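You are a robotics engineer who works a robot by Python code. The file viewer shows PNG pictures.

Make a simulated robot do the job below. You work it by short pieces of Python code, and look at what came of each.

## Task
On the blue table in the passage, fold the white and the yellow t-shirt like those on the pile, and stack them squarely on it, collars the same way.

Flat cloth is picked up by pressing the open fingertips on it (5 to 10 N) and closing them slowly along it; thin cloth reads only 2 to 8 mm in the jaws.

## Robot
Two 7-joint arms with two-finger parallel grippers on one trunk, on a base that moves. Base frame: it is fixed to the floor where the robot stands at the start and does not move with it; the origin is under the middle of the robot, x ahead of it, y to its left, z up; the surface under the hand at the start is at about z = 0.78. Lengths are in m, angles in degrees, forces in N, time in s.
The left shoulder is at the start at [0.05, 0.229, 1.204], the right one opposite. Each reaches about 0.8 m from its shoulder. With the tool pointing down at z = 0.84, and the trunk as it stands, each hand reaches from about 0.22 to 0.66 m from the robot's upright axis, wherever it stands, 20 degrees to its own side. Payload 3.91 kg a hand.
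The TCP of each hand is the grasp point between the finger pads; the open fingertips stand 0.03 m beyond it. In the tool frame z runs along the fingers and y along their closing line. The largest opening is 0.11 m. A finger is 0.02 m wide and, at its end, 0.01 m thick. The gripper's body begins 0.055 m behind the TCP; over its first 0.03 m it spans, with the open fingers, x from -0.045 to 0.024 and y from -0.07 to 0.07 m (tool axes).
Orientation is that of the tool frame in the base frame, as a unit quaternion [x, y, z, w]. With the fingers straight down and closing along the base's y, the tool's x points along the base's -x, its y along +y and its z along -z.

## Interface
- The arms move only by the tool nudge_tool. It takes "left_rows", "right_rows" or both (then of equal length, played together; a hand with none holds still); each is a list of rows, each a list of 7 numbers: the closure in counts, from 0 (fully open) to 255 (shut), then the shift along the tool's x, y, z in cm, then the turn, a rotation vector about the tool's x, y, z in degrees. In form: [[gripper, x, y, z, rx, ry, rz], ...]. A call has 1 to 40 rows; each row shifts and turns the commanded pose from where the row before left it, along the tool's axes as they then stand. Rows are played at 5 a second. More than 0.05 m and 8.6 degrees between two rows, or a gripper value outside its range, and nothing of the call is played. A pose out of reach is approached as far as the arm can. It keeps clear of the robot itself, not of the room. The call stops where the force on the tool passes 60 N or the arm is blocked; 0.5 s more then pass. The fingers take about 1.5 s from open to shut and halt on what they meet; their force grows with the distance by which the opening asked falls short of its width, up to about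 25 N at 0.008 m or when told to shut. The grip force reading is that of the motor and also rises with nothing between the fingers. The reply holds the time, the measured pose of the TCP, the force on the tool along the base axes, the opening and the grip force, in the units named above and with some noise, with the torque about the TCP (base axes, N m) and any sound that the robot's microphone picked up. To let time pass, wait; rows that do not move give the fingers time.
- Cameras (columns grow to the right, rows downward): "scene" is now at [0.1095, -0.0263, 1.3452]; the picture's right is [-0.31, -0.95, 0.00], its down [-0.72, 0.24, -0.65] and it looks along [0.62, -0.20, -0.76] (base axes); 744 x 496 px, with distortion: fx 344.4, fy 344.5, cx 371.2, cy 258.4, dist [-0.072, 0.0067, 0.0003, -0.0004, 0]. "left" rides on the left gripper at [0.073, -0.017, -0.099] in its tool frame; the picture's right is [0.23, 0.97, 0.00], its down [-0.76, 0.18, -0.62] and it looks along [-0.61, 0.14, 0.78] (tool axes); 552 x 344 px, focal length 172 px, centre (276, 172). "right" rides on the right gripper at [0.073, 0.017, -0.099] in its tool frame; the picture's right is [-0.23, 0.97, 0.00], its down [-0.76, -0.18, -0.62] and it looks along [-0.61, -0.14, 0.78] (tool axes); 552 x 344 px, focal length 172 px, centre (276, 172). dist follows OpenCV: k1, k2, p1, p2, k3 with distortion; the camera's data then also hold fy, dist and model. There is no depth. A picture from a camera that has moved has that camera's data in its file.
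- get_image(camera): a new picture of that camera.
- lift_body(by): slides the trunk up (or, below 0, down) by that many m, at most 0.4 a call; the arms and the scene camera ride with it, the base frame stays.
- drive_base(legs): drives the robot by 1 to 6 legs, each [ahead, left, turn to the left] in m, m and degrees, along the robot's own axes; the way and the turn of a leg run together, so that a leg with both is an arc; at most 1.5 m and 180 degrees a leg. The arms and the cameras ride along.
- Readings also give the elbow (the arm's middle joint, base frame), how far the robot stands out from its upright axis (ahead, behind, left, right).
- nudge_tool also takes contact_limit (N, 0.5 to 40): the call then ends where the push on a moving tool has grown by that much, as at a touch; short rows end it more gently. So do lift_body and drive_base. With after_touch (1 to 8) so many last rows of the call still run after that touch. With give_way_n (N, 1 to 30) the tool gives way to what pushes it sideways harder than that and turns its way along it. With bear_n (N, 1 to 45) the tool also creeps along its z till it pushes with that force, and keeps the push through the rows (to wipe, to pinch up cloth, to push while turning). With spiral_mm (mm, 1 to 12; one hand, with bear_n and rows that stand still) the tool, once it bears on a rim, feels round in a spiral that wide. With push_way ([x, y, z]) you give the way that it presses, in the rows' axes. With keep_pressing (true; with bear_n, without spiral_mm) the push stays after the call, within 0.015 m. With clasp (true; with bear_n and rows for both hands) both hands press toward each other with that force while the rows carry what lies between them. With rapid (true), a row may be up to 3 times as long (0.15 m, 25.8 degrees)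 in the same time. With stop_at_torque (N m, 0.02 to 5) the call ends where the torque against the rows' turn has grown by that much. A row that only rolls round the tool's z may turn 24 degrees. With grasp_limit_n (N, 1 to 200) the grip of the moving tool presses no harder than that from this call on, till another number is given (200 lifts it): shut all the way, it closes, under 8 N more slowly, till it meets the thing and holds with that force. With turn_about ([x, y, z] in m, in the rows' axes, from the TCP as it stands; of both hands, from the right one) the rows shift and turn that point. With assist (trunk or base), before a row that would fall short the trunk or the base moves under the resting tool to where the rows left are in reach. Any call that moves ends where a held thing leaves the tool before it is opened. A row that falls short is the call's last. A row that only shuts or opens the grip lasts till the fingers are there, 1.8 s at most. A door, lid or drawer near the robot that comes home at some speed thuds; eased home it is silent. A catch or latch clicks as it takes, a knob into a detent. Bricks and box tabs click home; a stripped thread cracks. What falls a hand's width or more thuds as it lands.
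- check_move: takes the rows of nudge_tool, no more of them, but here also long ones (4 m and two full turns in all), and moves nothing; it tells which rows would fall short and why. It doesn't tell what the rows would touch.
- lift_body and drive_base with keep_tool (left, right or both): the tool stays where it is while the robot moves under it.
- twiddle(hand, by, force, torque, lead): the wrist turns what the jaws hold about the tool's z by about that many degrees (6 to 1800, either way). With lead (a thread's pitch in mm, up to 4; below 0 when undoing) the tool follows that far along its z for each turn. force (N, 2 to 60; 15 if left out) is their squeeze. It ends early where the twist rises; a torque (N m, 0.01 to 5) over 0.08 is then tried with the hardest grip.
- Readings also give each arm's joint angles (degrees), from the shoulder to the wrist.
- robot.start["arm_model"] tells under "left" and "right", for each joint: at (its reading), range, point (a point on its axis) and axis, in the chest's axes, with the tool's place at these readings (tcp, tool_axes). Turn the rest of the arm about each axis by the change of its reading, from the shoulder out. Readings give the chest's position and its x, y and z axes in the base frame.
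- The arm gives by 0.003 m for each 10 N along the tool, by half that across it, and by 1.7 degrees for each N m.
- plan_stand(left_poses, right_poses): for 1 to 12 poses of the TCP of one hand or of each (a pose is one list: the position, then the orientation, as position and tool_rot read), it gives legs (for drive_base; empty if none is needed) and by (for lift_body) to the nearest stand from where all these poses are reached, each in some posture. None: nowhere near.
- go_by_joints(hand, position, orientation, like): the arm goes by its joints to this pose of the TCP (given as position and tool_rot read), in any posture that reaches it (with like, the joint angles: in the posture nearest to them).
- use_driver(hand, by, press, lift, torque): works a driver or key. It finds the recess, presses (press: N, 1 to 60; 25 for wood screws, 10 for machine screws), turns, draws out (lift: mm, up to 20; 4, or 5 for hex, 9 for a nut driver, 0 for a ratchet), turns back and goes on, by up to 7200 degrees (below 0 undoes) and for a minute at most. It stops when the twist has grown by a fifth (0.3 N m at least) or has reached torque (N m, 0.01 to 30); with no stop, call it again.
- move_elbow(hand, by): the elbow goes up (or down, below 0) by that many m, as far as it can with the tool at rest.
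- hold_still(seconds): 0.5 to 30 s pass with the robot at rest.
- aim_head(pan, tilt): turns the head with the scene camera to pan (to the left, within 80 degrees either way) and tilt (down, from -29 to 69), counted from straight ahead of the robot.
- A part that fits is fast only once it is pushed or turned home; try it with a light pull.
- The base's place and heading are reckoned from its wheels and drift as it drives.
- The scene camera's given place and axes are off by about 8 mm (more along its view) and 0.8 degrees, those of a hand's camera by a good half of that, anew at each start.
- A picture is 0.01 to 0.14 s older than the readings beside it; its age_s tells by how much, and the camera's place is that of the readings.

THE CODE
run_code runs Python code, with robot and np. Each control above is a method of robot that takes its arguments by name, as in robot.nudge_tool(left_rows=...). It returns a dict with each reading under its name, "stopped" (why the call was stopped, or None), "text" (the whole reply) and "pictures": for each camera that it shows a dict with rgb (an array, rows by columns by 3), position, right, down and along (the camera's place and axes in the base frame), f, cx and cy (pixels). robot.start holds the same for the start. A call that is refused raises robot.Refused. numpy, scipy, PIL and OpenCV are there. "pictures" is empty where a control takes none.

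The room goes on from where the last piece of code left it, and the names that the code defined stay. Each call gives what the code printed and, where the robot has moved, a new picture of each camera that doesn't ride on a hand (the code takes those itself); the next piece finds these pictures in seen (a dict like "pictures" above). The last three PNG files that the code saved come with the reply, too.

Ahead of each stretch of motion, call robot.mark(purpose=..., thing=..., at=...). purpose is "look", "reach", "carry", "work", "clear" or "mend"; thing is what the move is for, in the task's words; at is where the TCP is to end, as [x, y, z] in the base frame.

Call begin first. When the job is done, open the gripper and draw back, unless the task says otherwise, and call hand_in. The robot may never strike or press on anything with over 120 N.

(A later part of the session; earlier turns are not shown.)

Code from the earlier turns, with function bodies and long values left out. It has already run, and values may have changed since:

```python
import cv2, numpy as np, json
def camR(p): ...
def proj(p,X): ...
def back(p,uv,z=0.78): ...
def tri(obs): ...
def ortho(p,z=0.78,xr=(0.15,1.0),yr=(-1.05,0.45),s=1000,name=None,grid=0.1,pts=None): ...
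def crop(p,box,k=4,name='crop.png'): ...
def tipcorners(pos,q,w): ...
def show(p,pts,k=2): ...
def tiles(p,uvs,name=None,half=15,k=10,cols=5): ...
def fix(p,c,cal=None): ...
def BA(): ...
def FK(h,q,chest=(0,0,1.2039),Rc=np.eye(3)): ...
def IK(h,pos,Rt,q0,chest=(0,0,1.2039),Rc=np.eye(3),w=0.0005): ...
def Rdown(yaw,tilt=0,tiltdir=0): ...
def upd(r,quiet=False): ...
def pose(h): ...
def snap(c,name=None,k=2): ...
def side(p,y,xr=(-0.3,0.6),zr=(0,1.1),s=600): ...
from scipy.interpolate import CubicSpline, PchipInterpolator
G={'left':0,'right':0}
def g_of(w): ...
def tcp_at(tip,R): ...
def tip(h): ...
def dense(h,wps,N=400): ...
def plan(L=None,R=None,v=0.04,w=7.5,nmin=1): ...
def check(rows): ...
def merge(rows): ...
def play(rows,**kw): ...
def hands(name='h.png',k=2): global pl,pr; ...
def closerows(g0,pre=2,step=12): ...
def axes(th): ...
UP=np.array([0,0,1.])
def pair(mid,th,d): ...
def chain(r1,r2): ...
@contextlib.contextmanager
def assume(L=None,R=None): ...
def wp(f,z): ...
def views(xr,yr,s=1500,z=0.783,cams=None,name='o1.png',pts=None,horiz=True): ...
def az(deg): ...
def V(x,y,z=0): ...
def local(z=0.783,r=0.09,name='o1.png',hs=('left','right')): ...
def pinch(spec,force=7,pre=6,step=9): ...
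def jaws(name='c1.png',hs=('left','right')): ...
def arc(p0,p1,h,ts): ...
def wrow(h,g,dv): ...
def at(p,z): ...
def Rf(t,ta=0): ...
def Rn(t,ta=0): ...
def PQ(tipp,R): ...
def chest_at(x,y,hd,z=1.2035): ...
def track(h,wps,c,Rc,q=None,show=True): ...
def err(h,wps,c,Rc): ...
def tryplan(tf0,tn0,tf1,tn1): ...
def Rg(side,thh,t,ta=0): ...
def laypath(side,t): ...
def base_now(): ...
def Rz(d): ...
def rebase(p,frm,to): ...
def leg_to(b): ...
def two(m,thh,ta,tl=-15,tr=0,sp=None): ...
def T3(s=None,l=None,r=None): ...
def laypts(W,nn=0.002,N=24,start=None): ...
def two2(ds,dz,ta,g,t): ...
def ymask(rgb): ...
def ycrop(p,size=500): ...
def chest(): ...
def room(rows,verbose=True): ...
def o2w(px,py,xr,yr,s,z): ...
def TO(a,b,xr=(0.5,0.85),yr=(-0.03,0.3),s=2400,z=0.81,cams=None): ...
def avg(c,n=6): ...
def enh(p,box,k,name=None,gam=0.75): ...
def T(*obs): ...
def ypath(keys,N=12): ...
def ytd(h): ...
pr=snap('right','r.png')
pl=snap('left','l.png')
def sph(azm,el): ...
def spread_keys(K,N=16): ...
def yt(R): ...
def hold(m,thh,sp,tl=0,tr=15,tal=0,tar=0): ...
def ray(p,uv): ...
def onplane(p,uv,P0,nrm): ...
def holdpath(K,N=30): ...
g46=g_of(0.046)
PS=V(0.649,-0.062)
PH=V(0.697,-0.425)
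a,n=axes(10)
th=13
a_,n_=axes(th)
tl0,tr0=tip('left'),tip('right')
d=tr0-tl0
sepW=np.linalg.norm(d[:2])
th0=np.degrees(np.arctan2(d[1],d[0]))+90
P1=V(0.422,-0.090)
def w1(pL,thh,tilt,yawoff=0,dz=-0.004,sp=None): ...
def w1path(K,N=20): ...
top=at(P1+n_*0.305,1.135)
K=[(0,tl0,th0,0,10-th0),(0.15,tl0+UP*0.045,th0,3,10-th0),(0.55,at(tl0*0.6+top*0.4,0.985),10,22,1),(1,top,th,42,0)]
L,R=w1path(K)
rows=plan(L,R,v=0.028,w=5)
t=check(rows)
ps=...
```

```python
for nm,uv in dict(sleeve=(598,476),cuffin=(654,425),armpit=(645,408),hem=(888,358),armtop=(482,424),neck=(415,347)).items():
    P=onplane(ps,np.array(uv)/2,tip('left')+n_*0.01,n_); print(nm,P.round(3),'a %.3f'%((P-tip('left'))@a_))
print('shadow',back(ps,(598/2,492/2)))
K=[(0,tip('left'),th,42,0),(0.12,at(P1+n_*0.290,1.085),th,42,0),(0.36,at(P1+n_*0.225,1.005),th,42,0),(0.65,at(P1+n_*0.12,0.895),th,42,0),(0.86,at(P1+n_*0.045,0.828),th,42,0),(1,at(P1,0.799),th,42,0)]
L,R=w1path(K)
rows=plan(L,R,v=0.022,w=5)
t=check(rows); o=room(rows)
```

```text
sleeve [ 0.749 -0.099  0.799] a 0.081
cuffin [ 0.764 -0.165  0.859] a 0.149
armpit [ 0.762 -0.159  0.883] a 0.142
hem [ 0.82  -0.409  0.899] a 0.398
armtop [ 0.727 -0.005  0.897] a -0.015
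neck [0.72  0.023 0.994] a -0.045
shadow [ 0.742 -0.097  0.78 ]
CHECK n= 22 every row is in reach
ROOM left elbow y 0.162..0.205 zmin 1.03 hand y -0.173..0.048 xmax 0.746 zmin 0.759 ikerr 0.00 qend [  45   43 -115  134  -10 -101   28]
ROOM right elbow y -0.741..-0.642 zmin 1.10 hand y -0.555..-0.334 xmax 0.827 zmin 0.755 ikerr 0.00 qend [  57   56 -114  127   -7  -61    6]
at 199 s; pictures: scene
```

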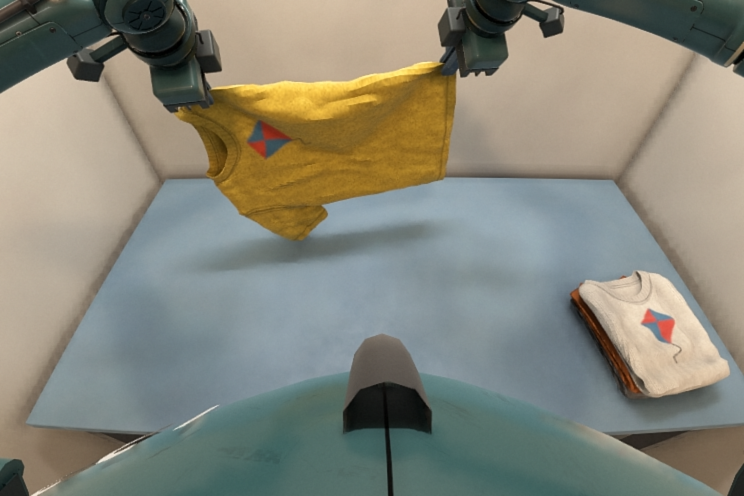

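```python
P1=V(0.408,-0.093)
K=[(0,tip('left'),th,42,0),(0.12,at(P1+n_*0.298,1.095),th,42,0),(0.38,at(P1+n_*0.215,1.005),th,41,0),(0.65,at(P1+n_*0.113,0.90),th,38,0),(0.86,at(P1+n_*0.043,0.83),th,35,0),(1,at(P1,0.798),th,33,0)]
L,R=w1path(K)
rows=plan(L,R,v=0.022,w=5)
t=check(rows); o=room(rows)
if 'every row is in reach' in t:
    robot.mark(purpose='work',thing='yellow t-shirt (fold the first side)',at=tcp_at(L[-1][1],L[-1][2]).tolist())
    play(rows); hands(); ps=snap('scene','s.png')
    views((0.30,0.86),(-0.56,0.04),s=1050,z=0.784,cams=(pl,ps,pr),name='o1.png')
```

```text
CHECK n= 22 every row is in reach
ROOM left elbow y 0.168..0.206 zmin 1.04 hand y -0.170..0.046 xmax 0.735 zmin 0.765 ikerr 0.00 qend [  48   44 -112  136    2  -97   27]
ROOM right elbow y -0.740..-0.649 zmin 1.11 hand y -0.554..-0.336 xmax 0.816 zmin 0.761 ikerr 0.00 qend [  63   56 -116  129    8  -61    0]
t 204.0 stopped: None
  left [0.3917, -0.0989, 0.8231] F [1.2, -0.5, 0.4] w 0.0048 gf 3.1 q [49.7, 43.5, -113.7, 136.8, 2.5, -97.6, 28.7] el [0.3571, 0.1649, 1.0429]
  right [0.4736, -0.4503, 0.8198] F [-0.6, 0.1, 0.3] w 0.0044 gf 5.3 q [64.5, 56.3, -116.8, 129.5, 8.0, -61.0, 0.5] el [0.3429, -0.741, 1.1138]
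  > left joints allow a turn about the tool's z of: [230.0, -190.0]
  > right joints allow a turn about the tool's z of: [270.0, -190.0]
  base [0.1301, -0.2629, -0.2] chest z 1.2029 out [0.38, 0.3, 0.5, 0.54]
at 204 s; pictures: scene, h.png, s.png, o1.png
```

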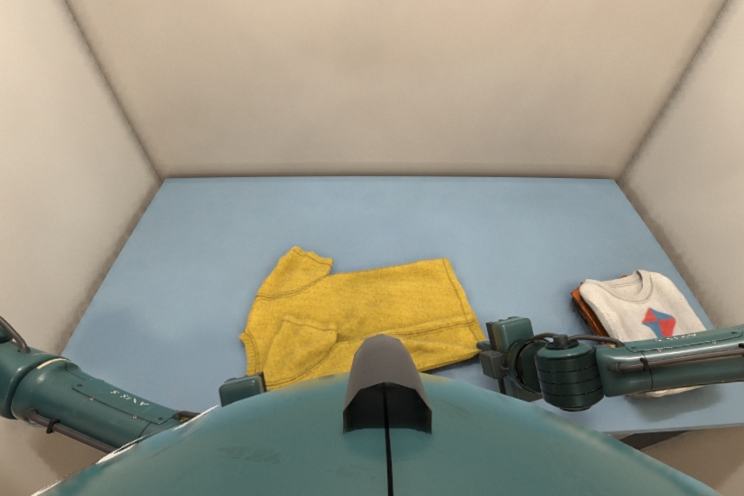

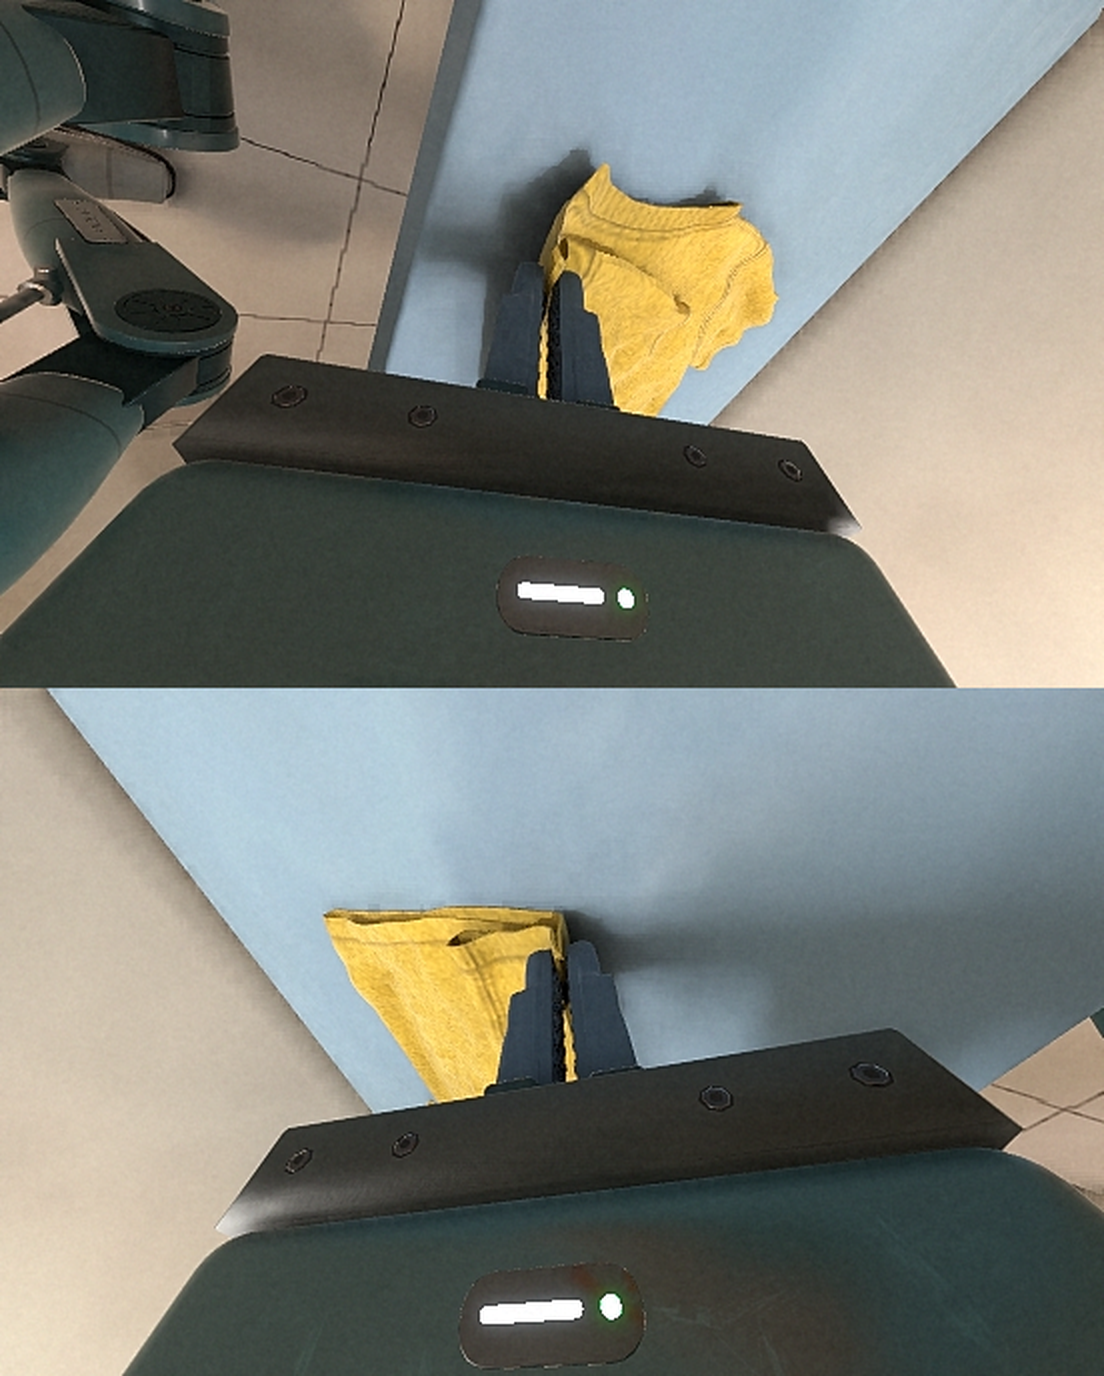

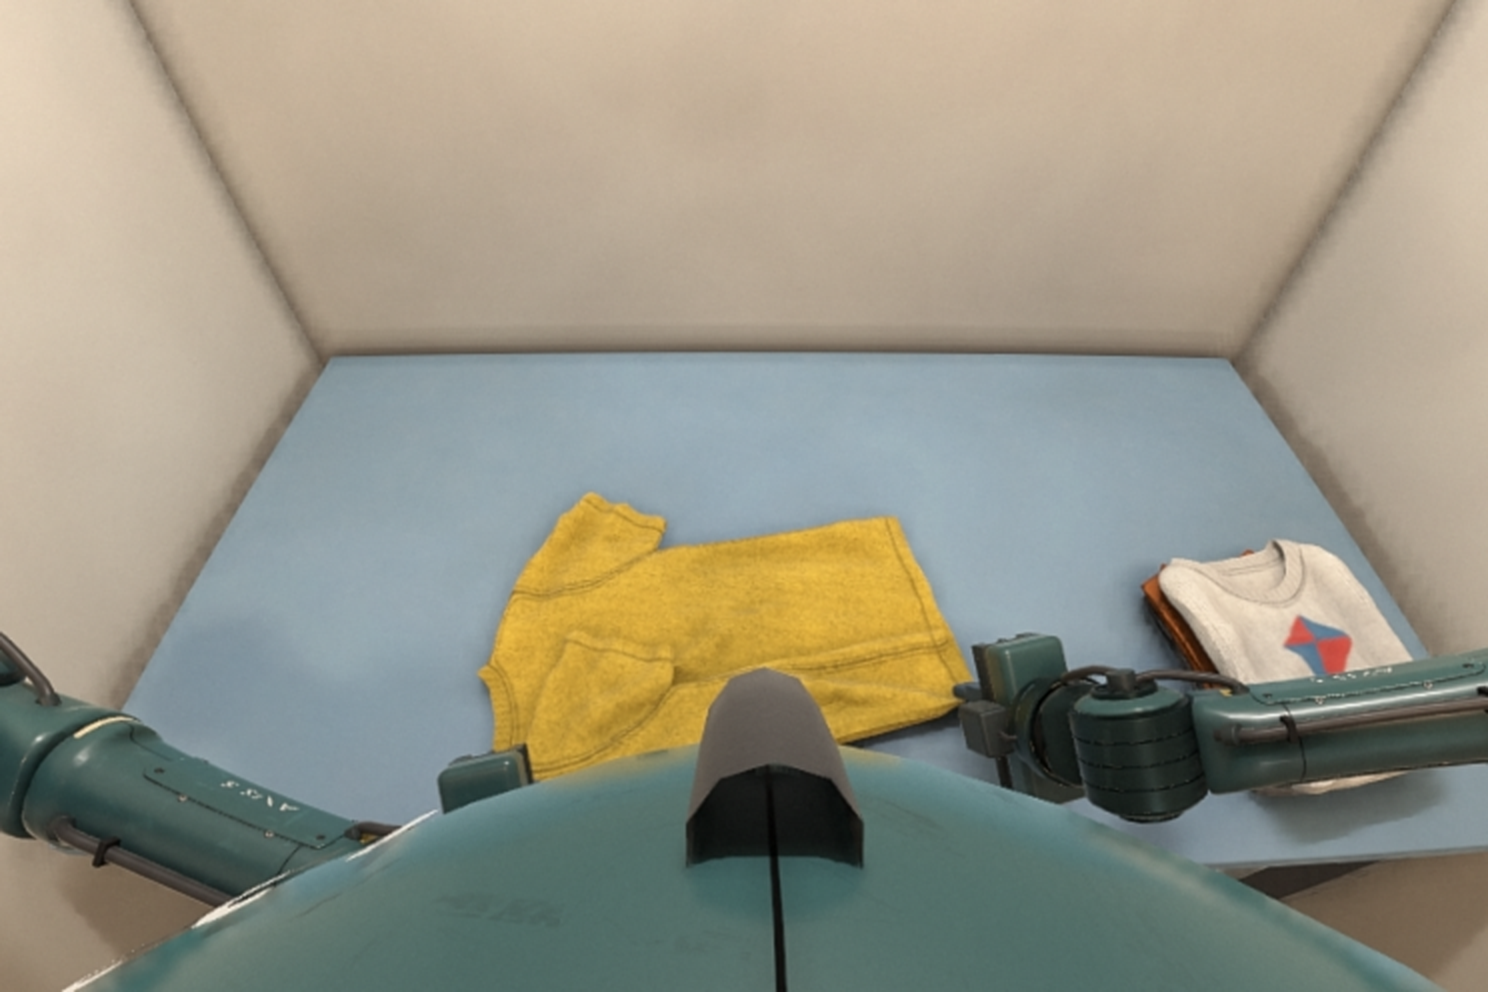

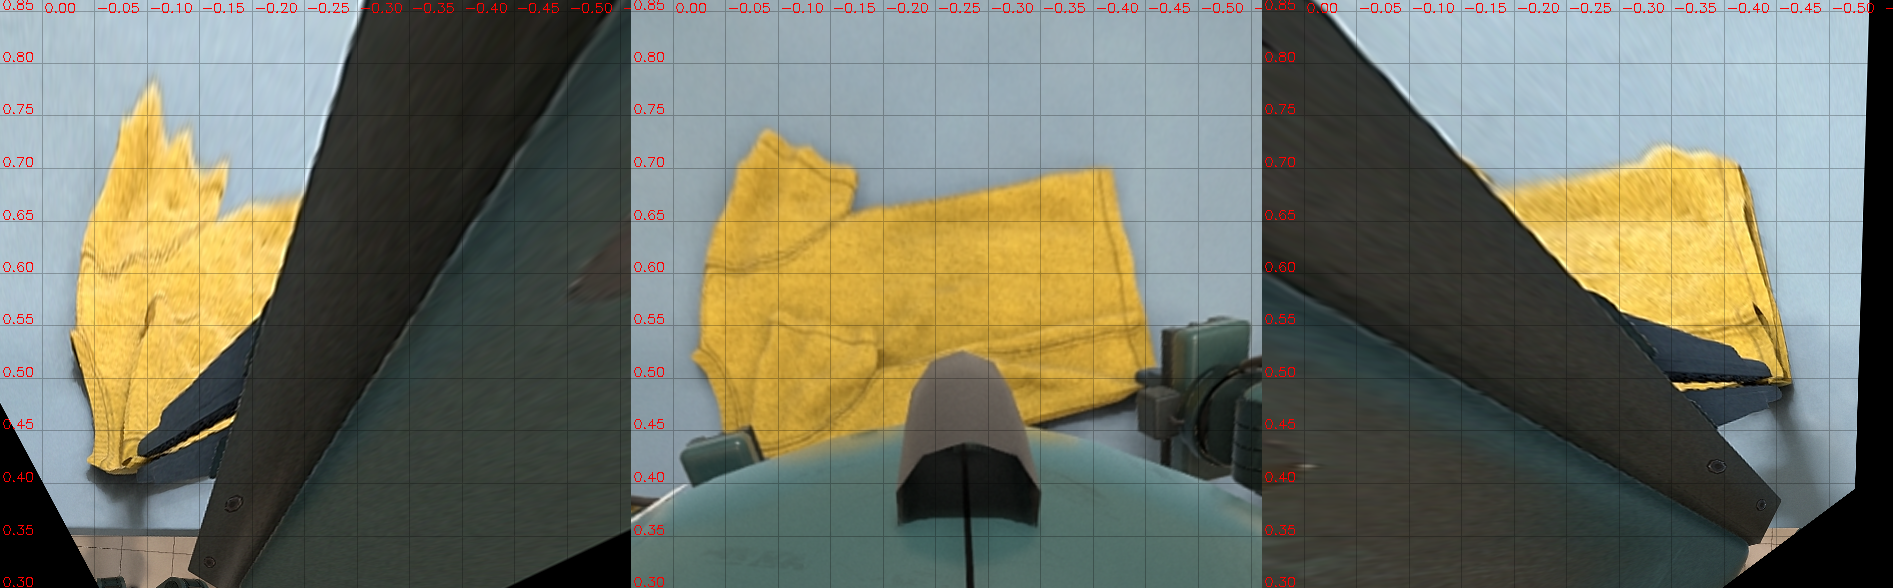

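```python
g34=g_of(0.034); g30=g_of(0.030)
PC=V(0.694,-0.121); PK=V(0.671,-0.407)
tl_,tr_=tip('left'),tip('right')
L=ypath([(0,tl_,th+90,33,th,g34),(0.12,tl_-n_*0.016+UP*0.012,th+90,31,th,g34),(0.3,tl_-n_*0.005+UP*0.065,th+86,24,th,g34),(0.7,V(0.60,-0.11,0.87),80,7,th,g34),(1,at(PC,0.835),66,0.01,th,g30)],N=24)
R=ypath([(0,tr_,th+270,33,th,g34),(0.12,tr_-n_*0.016+UP*0.012,th+270,31,th,g34),(0.3,tr_-n_*0.005+UP*0.06,th+270,24,th,g34),(0.7,V(0.61,-0.42,0.862),th+270,7,th,g34),(1,at(PK,0.83),th+270,0.01,th,g30)],N=24)
G0=dict(G); G['left']=G['right']=g34
rows=plan(L,R,v=0.035,w=7); G.update(G0)
rows={k:[[g34,0,0,0,0,0,0]]+v for k,v in rows.items()}
t=check(rows); o=room(rows)
if 'every row is in reach' in t:
    robot.mark(purpose='reach',thing='yellow t-shirt (far cuff and hem corner)',at=tcp_at(L[-1][1],L[-1][2]).tolist())
    play(rows); hands(); ps=avg('scene',3)
    views((0.34,0.78),(-0.52,0.04),s=1150,z=0.785,cams=(pl,ps,pr),name='o1.png',pts=[PC,PK])
    local(z=0.785,r=0.08,name='o2.png')
```

```text
CHECK n= 14 left hand would fall short: row 3, 4 (row 3: joint 4 at its end (1 is at the shoulder); short by 0.005 m and 0.0 degrees; another posture of the arm reaches the last pose; with assist the robot looks for a place from which the rows are in reach)
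ROOM left elbow y 0.050..0.134 zmin 1.16 hand y -0.193..-0.014 xmax 0.775 zmin 0.809 ikerr 1.74 qend [  86   19 -115   63   99  -66  -71]
ROOM right elbow y -0.749..-0.604 zmin 1.14 hand y -0.556..-0.346 xmax 0.751 zmin 0.803 ikerr 0.00 qend [  78   24 -100   70   85  -73  -56]
at 204 s; pictures: scene
```

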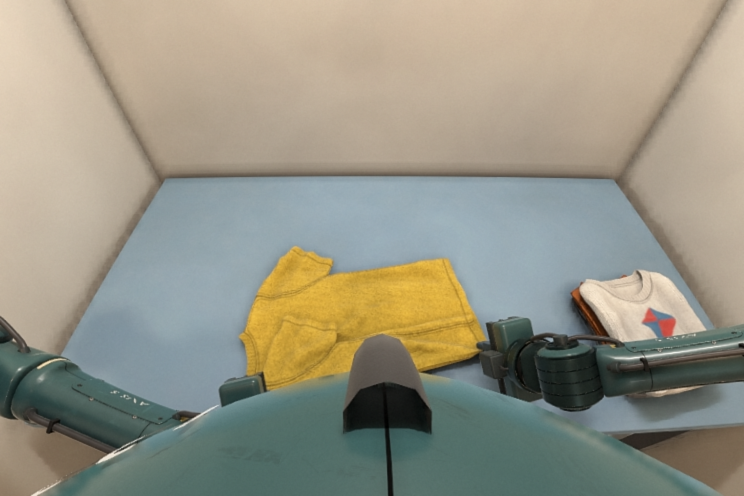

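```python
L=ypath([(0,tl_,th+90,33,th,g34),(0.12,tl_-n_*0.014+UP*0.010,th+90,25,th,g34),(0.3,tl_-n_*0.002+UP*0.05,th+86,12,th,g34),(0.7,V(0.58,-0.11,0.865),80,4,th,g34),(1,at(PC,0.835),66,0.01,th,g30)],N=24)
G0=dict(G); G['left']=G['right']=g34
rows=plan(L,R,v=0.035,w=7); G.update(G0)
rows={k:[[g34,0,0,0,0,0,0]]+v for k,v in rows.items()}
t=check(rows); o=room(rows)
if 'every row is in reach' in t:
    robot.mark(purpose='reach',thing='yellow t-shirt (far cuff and hem corner)',at=tcp_at(L[-1][1],L[-1][2]).tolist())
    play(rows); hands(); ps=avg('scene',3)
    views((0.34,0.78),(-0.52,0.04),s=1150,z=0.785,cams=(pl,ps,pr),name='o1.png',pts=[PC,PK])
    local(z=0.785,r=0.08,name='o2.png')
```

```text
CHECK n= 14 every row is in reach
ROOM left elbow y 0.061..0.190 zmin 1.06 hand y -0.193..-0.008 xmax 0.775 zmin 0.790 ikerr 0.00 qend [ 72  22 -87  63  77 -79 -72]
ROOM right elbow y -0.748..-0.604 zmin 1.13 hand y -0.557..-0.346 xmax 0.751 zmin 0.783 ikerr 0.00 qend [ 78  24 -99  70  84 -73 -56]
t 207.7 stopped: None
  left [0.6941, -0.1218, 0.8639] F [0.6, 0.2, -0.3] w 0.0298 gf 0.0 q [73.9, 21.5, -90.1, 62.2, 79.5, -78.1, -71.9] el [0.4651, 0.0592, 1.1211]
  right [0.6714, -0.4077, 0.8582] F [-0.4, -0.6, -0.2] w 0.0304 gf 0.0 q [80.7, 23.6, -104.5, 69.6, 88.0, -70.3, -55.8] el [0.466, -0.6, 1.151]
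  > left joints allow a turn about the tool's z of: [100.0, -250.0]
  > right joints allow a turn about the tool's z of: [230.0, -110.0]
  base [0.1301, -0.2629, -0.2] chest z 1.2033 out [0.62, 0.3, 0.39, 0.41]
at 208 s; pictures: scene, h.png, o1.png, o2.png
```

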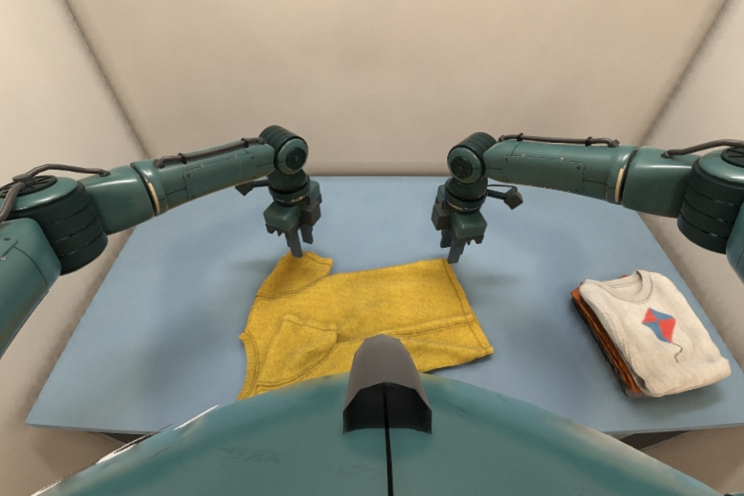

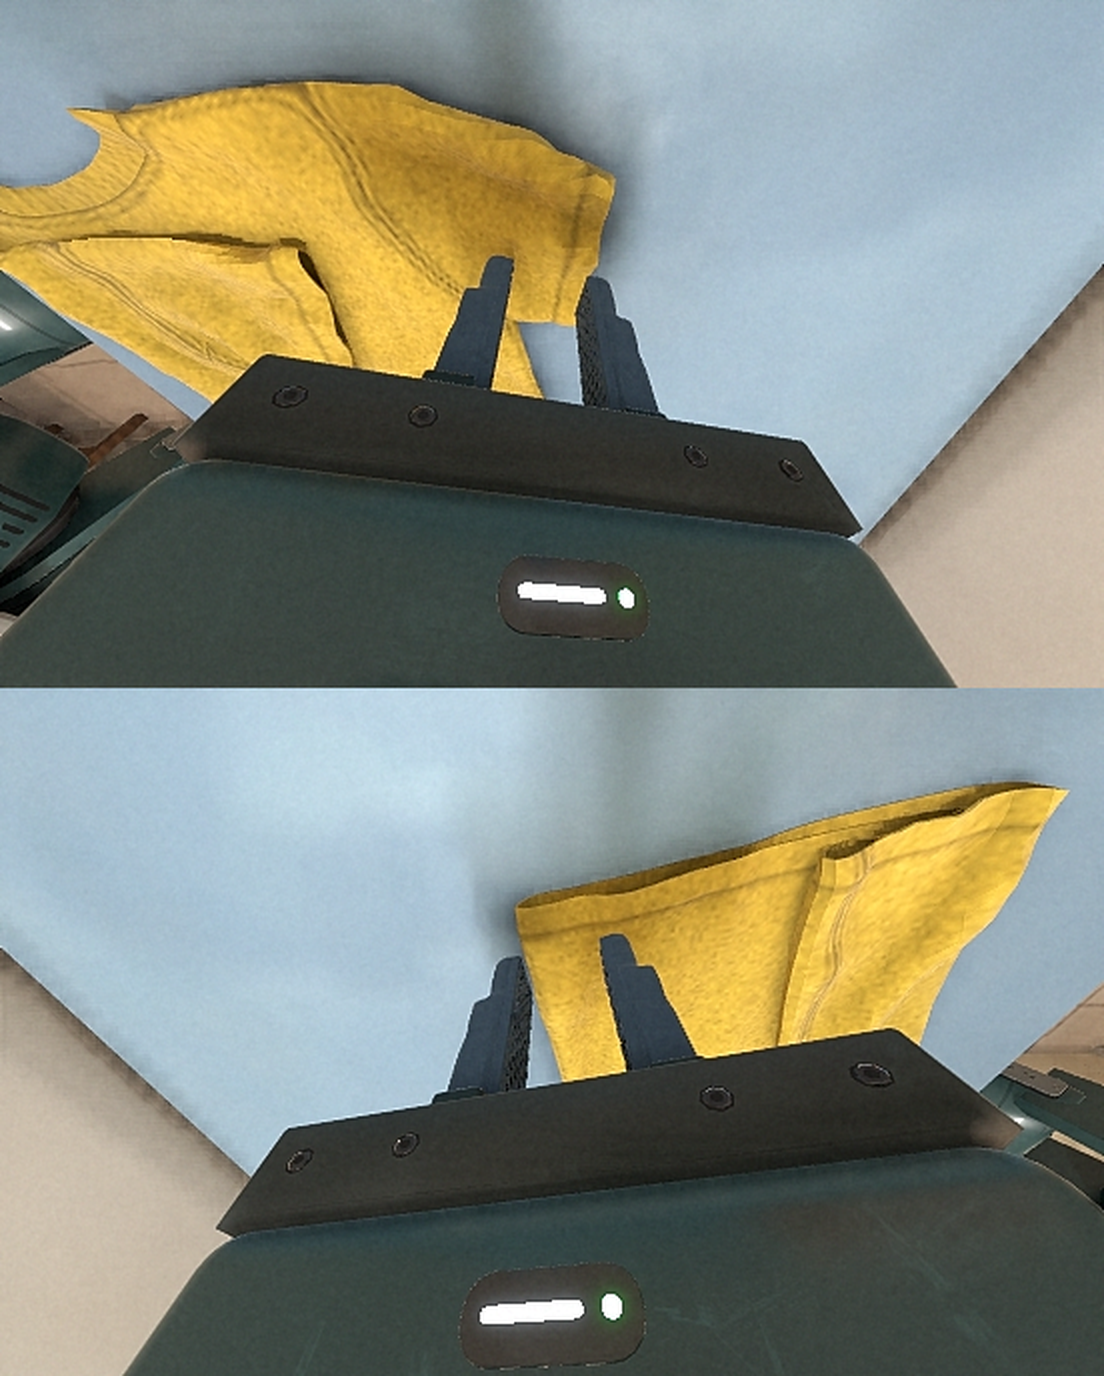

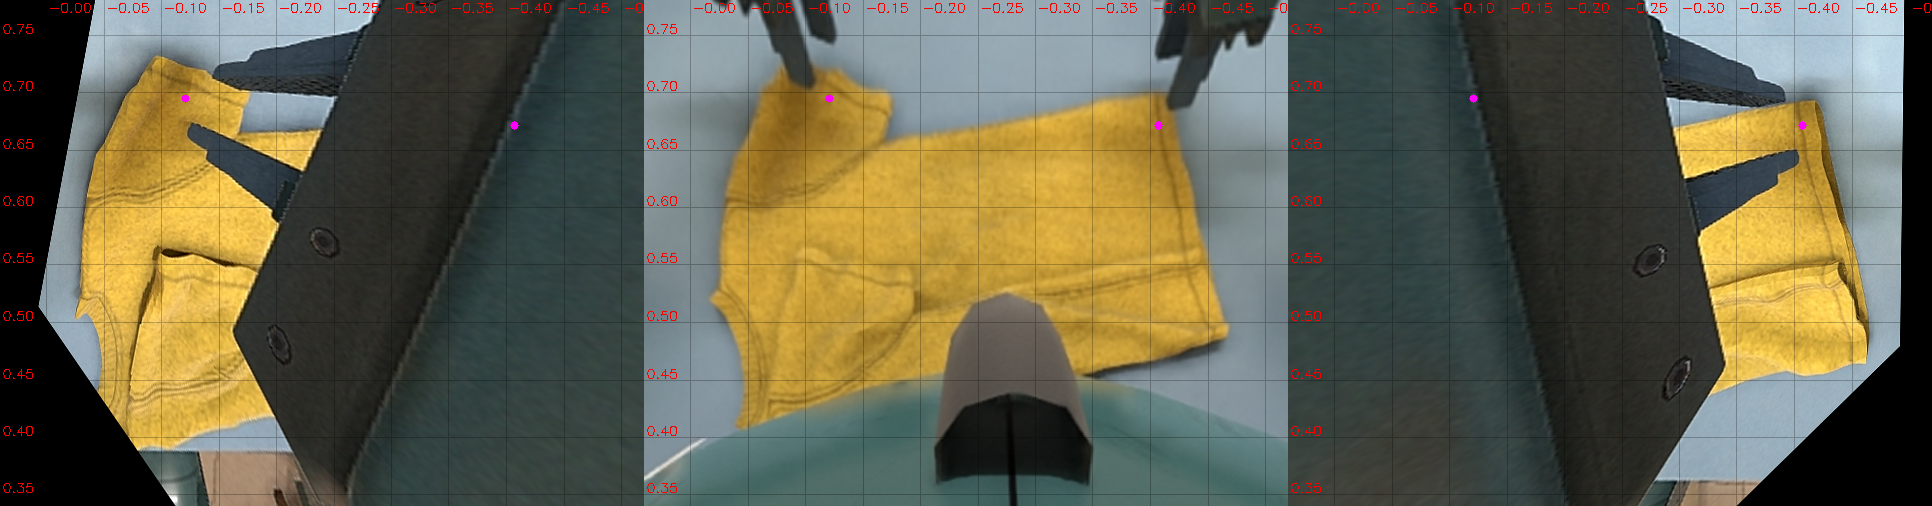

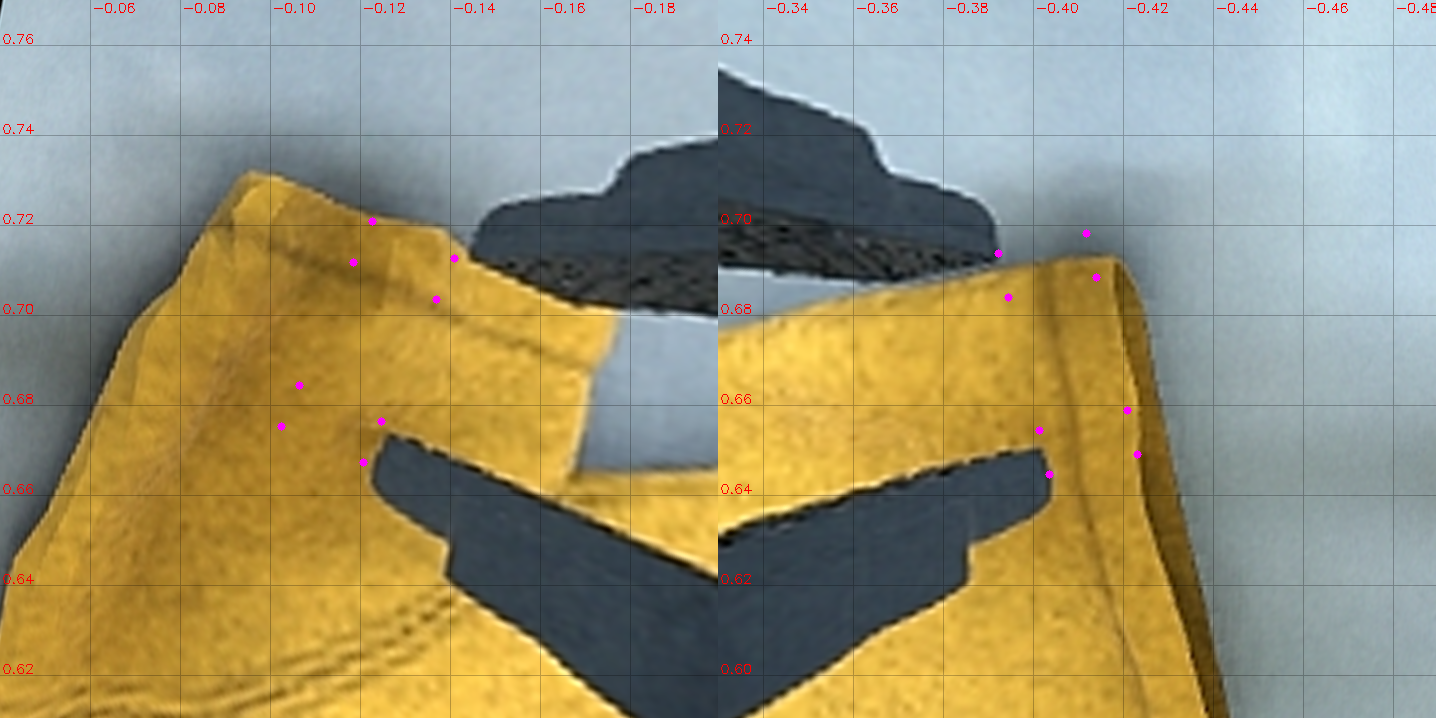

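```python
PC=V(0.6935,-0.1205); PK=V(0.670,-0.404); g27=g_of(0.027)
L=[(1,at(PC,0.794),Rdown(66),g30)]
R=[(1,at(PK,0.790),Rdown(th+270),g27)]
robot.mark(purpose='reach',thing='yellow t-shirt (pinch far cuff and hem corner)',at=tcp_at(at(PC,0.784),Rdown(66)).tolist())
play(plan(L,R,v=0.018))
hands(); local(z=0.785,r=0.06); print(tip('left'),tip('right'))
```

```text
t 208.9 stopped: None
  left [0.6942, -0.1207, 0.8238] F [0.6, 0.1, 0.2] w 0.0298 gf 0.2 q [70.0, 19.4, -90.6, 57.3, 77.7, -74.1, -74.4] el [0.4619, 0.0479, 1.101]
  right [0.6704, -0.404, 0.8203] F [-0.5, -0.5, 0.1] w 0.0273 gf 0.0 q [76.4, 21.2, -104.7, 65.1, 86.3, -67.2, -56.9] el [0.4649, -0.588, 1.1291]
  > left joints allow a turn about the tool's z of: [90.0, -250.0]
  > right joints allow a turn about the tool's z of: [230.0, -110.0]
  base [0.1301, -0.2629, -0.2] chest z 1.2033 out [0.62, 0.3, 0.38, 0.4]
[ 0.694 -0.121  0.794] [ 0.67  -0.404  0.79 ]
at 209 s; pictures: scene, h.png, o1.png
```

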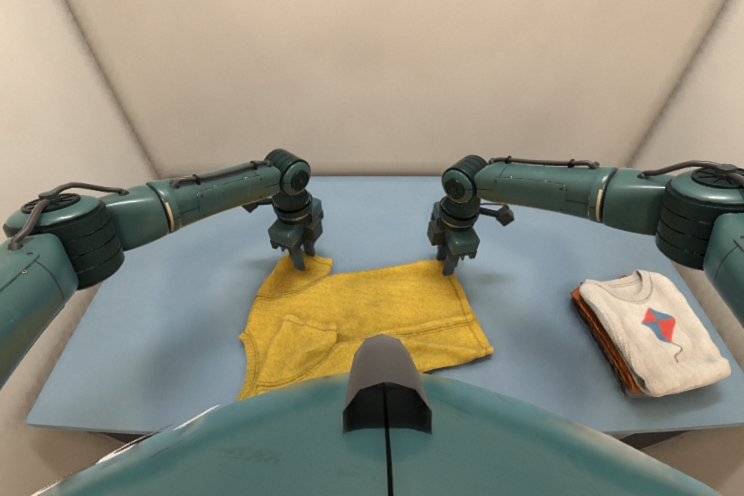

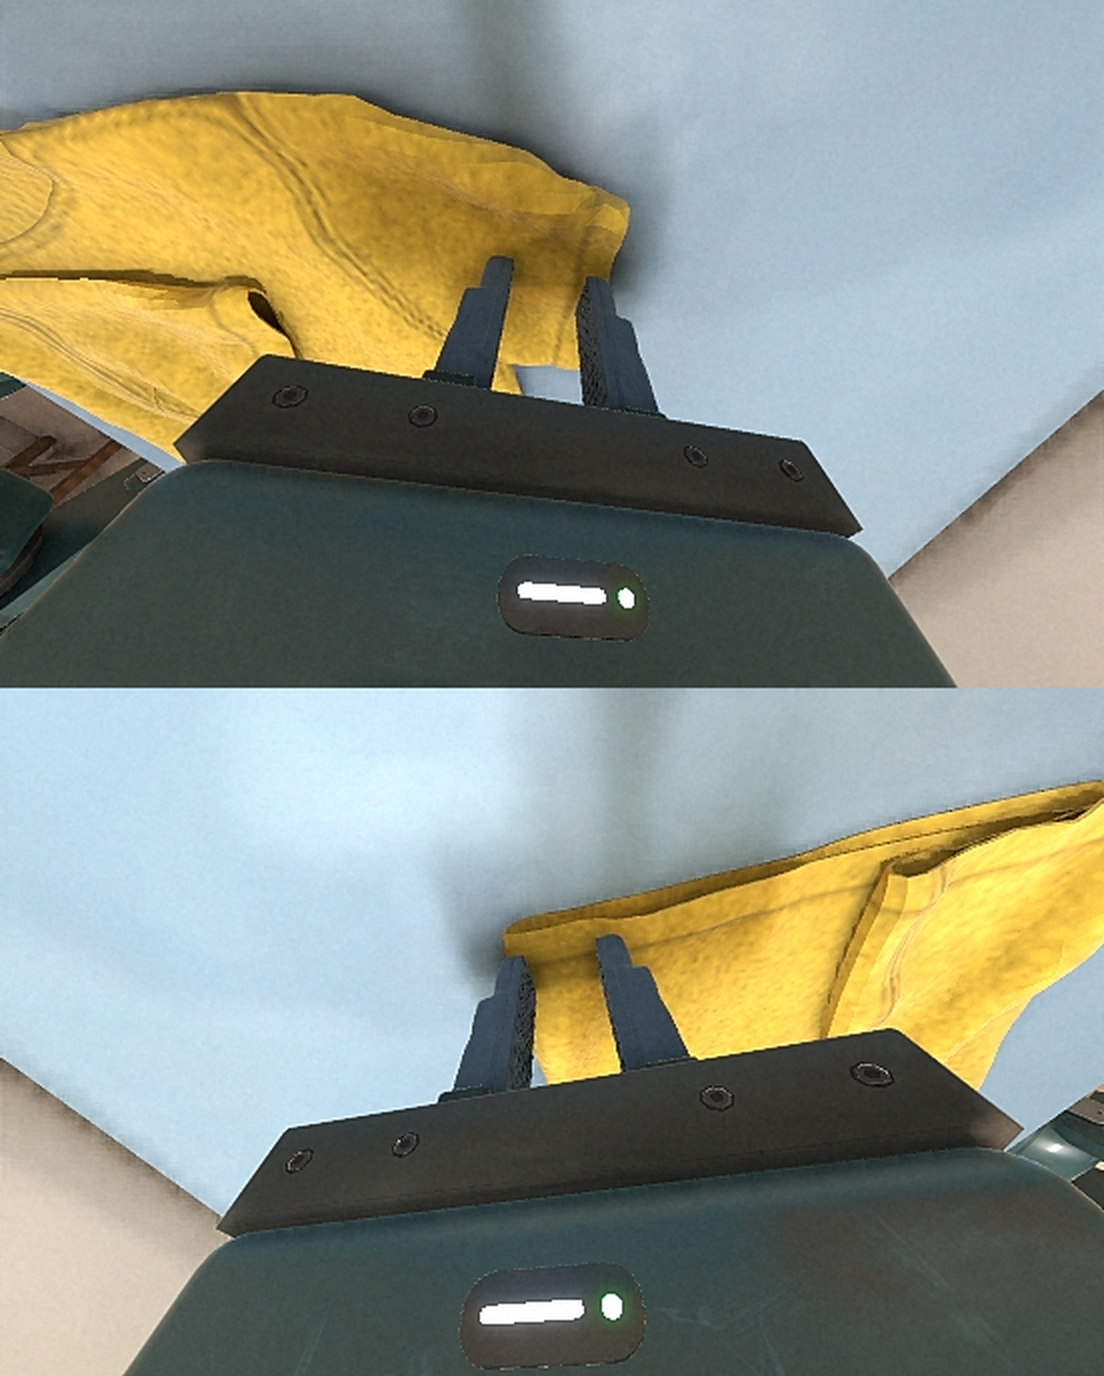

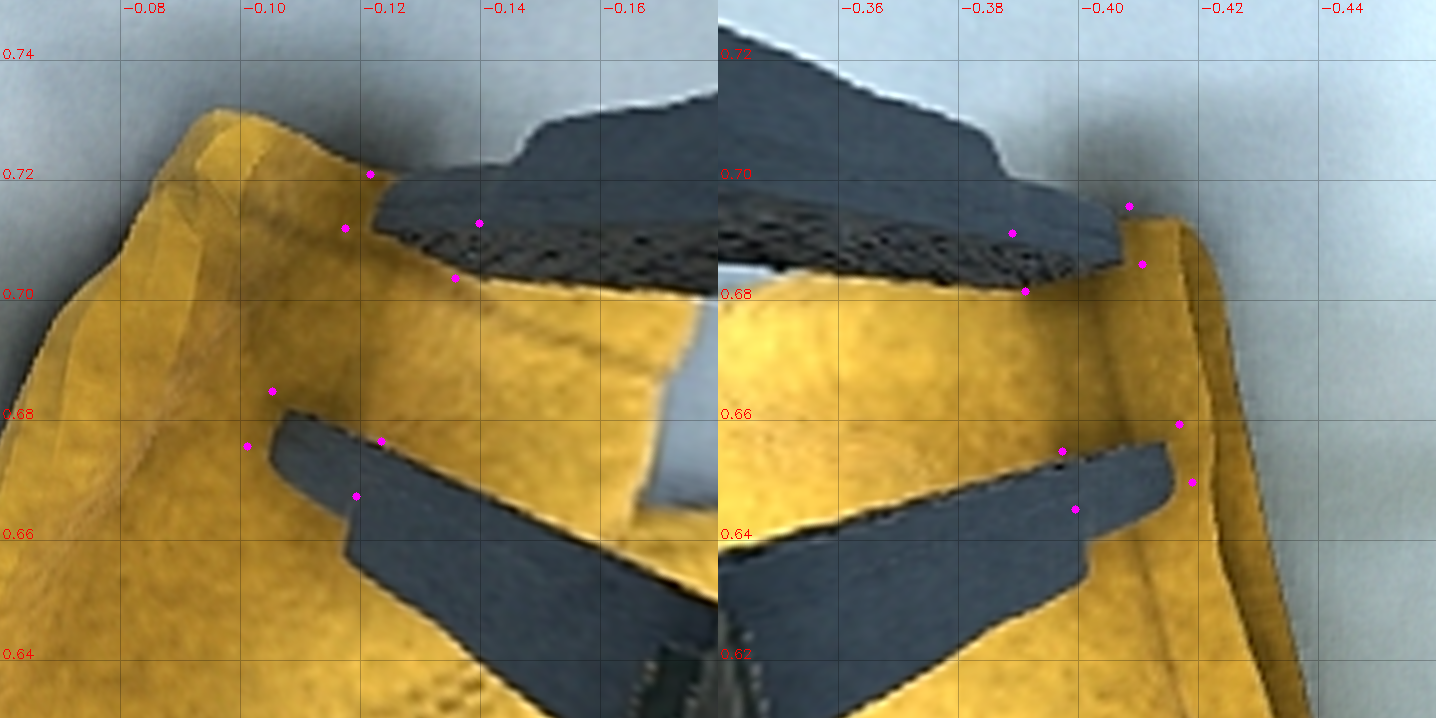

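```python
nc=V(np.cos(np.radians(-24)),np.sin(np.radians(-24)))
pinch({'left':dict(shift=-nc*0.001-UP*0.004,drift=-nc*0.013),'right':dict(shift=-n_*0.0005-UP*0.004,drift=-n_*0.011)},force=7,pre=5)
hands(); jaws(); print(tip('left'),tip('right'))
for h in ('left','right'): print(h,'n %.3f a %.3f'%((tip(h)+V(0.011*(h=='right'),0)-P1)@n_,(tip(h)-P1)@a_))
```

```text
t 211.5 stopped: None
  left [0.6831, -0.1154, 0.8141] F [2.4, -0.5, 7.9] w 0.0042 gf 6.2 q [68.6, 21.8, -90.6, 61.2, 76.1, -72.4, -72.5] el [0.456, 0.0611, 1.0949]
  right [0.6597, -0.4058, 0.8098] F [1.3, 0.3, 6.3] w 0.0042 gf 6.2 q [75.2, 22.6, -105.0, 67.7, 84.2, -65.7, -55.0] el [0.461, -0.595, 1.1241]
  > left joints allow a turn about the tool's z of: [100.0, -250.0]
  > right joints allow a turn about the tool's z of: [230.0, -110.0]
  base [0.1301, -0.2629, -0.2] chest z 1.2034 out [0.61, 0.3, 0.39, 0.4]
[ 0.683 -0.116  0.784] [ 0.66  -0.406  0.78 ]
left n 0.263 a 0.084
right n 0.186 a 0.361
at 211 s; pictures: scene, h.png, c1.png
```

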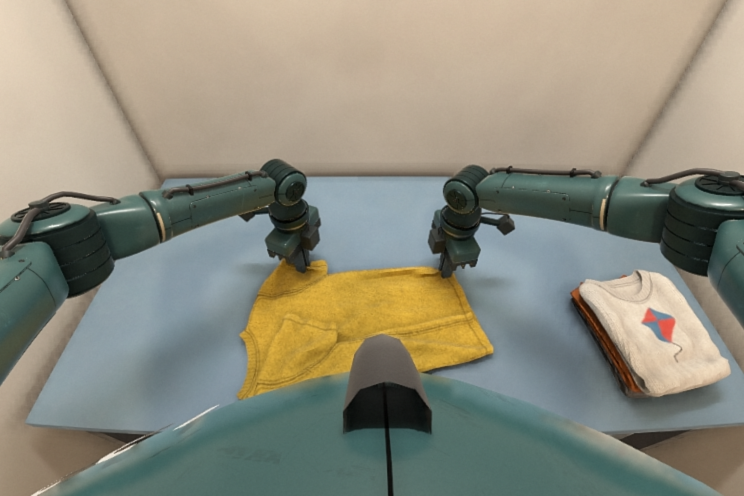

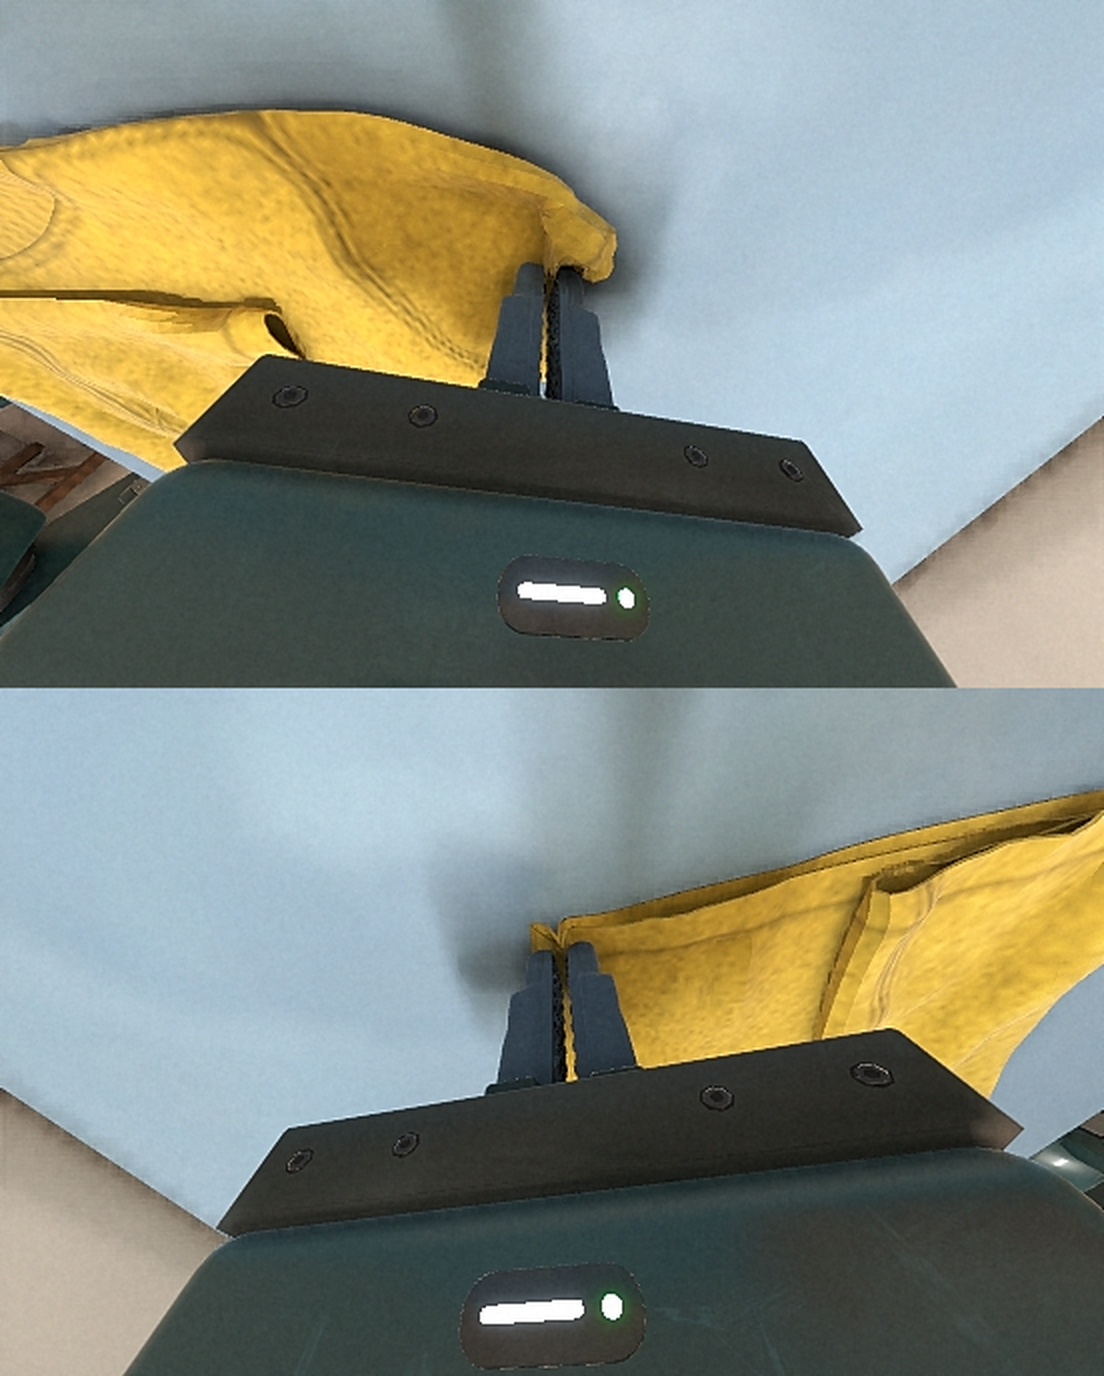

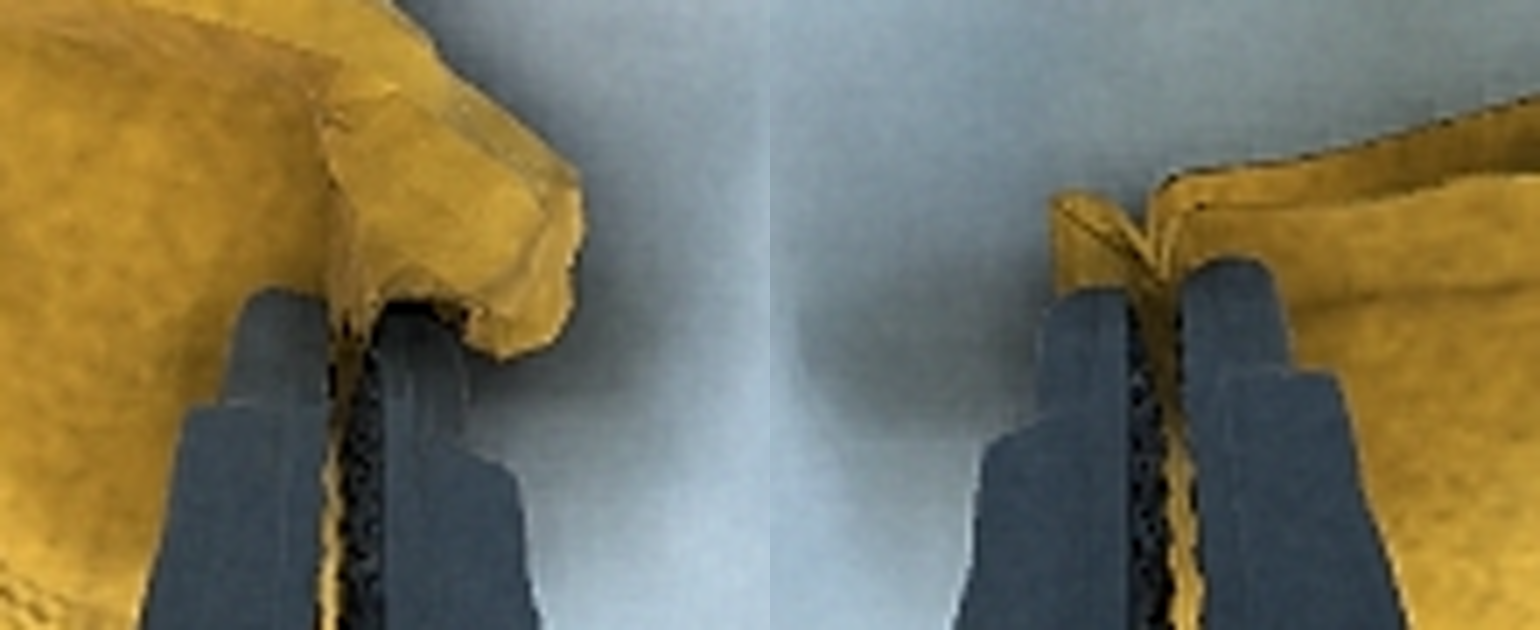

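```python
ts=np.linspace(0,1,17)[1:]
pl0,pr0=tip('left'),tip('right')
eL=at(pl0-n_*(0.263-0.063),0.804); eR=at(pr0-n_*(0.186-0.128),0.794)
AL=arc(pl0,eL,0.075,ts); AR=arc(pr0,eR,0.024,ts)
sm=lambda t:(1-np.cos(np.pi*t))/2
L=[(t,p,Rdown(66+58*sm(t),8*sm(t),th),255) for t,p in zip(ts,AL)]
R=[(t,p,Rdown(th+270,5*sm(t),th),255) for t,p in zip(ts,AR)]
rows=plan(L,R,v=0.018,w=5.5)
t=check(rows); o=room(rows)
if 'every row is in reach' in t:
    robot.mark(purpose='work',thing='yellow t-shirt (fold the second side)',at=tcp_at(eL,L[-1][2]).tolist())
    play(rows); hands(); ps=avg('scene',3)
    views((0.34,0.74),(-0.52,0.04),s=1150,z=0.79,cams=(pl,ps,pr),name='o1.png',pts=[P1+n_*q+a_*s for q in (-0.012,0.156) for s in (-0.05,0.05,0.15,0.25,0.37)])
```

```text
CHECK n= 17 every row is in reach
ROOM left elbow y 0.082..0.131 zmin 1.06 hand y -0.244..-0.031 xmax 0.746 zmin 0.796 ikerr 0.00 qend [ 58  35 -92 116  50 -85  28]
ROOM right elbow y -0.652..-0.603 zmin 1.13 hand y -0.514..-0.346 xmax 0.734 zmin 0.789 ikerr 0.00 qend [  77   34 -108   91   74  -63  -40]
t 215.2 stopped: None
  left [0.4833, -0.1612, 0.8309] F [1.0, -0.1, 0.3] w 0.004 gf 5.2 q [59.9, 34.6, -93.8, 115.4, 50.9, -83.8, 29.0] el [0.4108, 0.1239, 1.069]
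  right [0.6, -0.4197, 0.8209] F [-0.2, -0.2, 0.3] w 0.0042 gf 6.2 q [76.6, 34.1, -107.1, 91.0, 73.9, -63.2, -40.4] el [0.4369, -0.652, 1.136]
  > left joints allow a turn about the tool's z of: [230.0, -200.0]
  > right joints allow a turn about the tool's z of: [220.0, -130.0]
  base [0.1301, -0.2629, -0.2] chest z 1.2036 out [0.53, 0.3, 0.45, 0.46]
at 215 s; pictures: scene, h.png, o1.png
```

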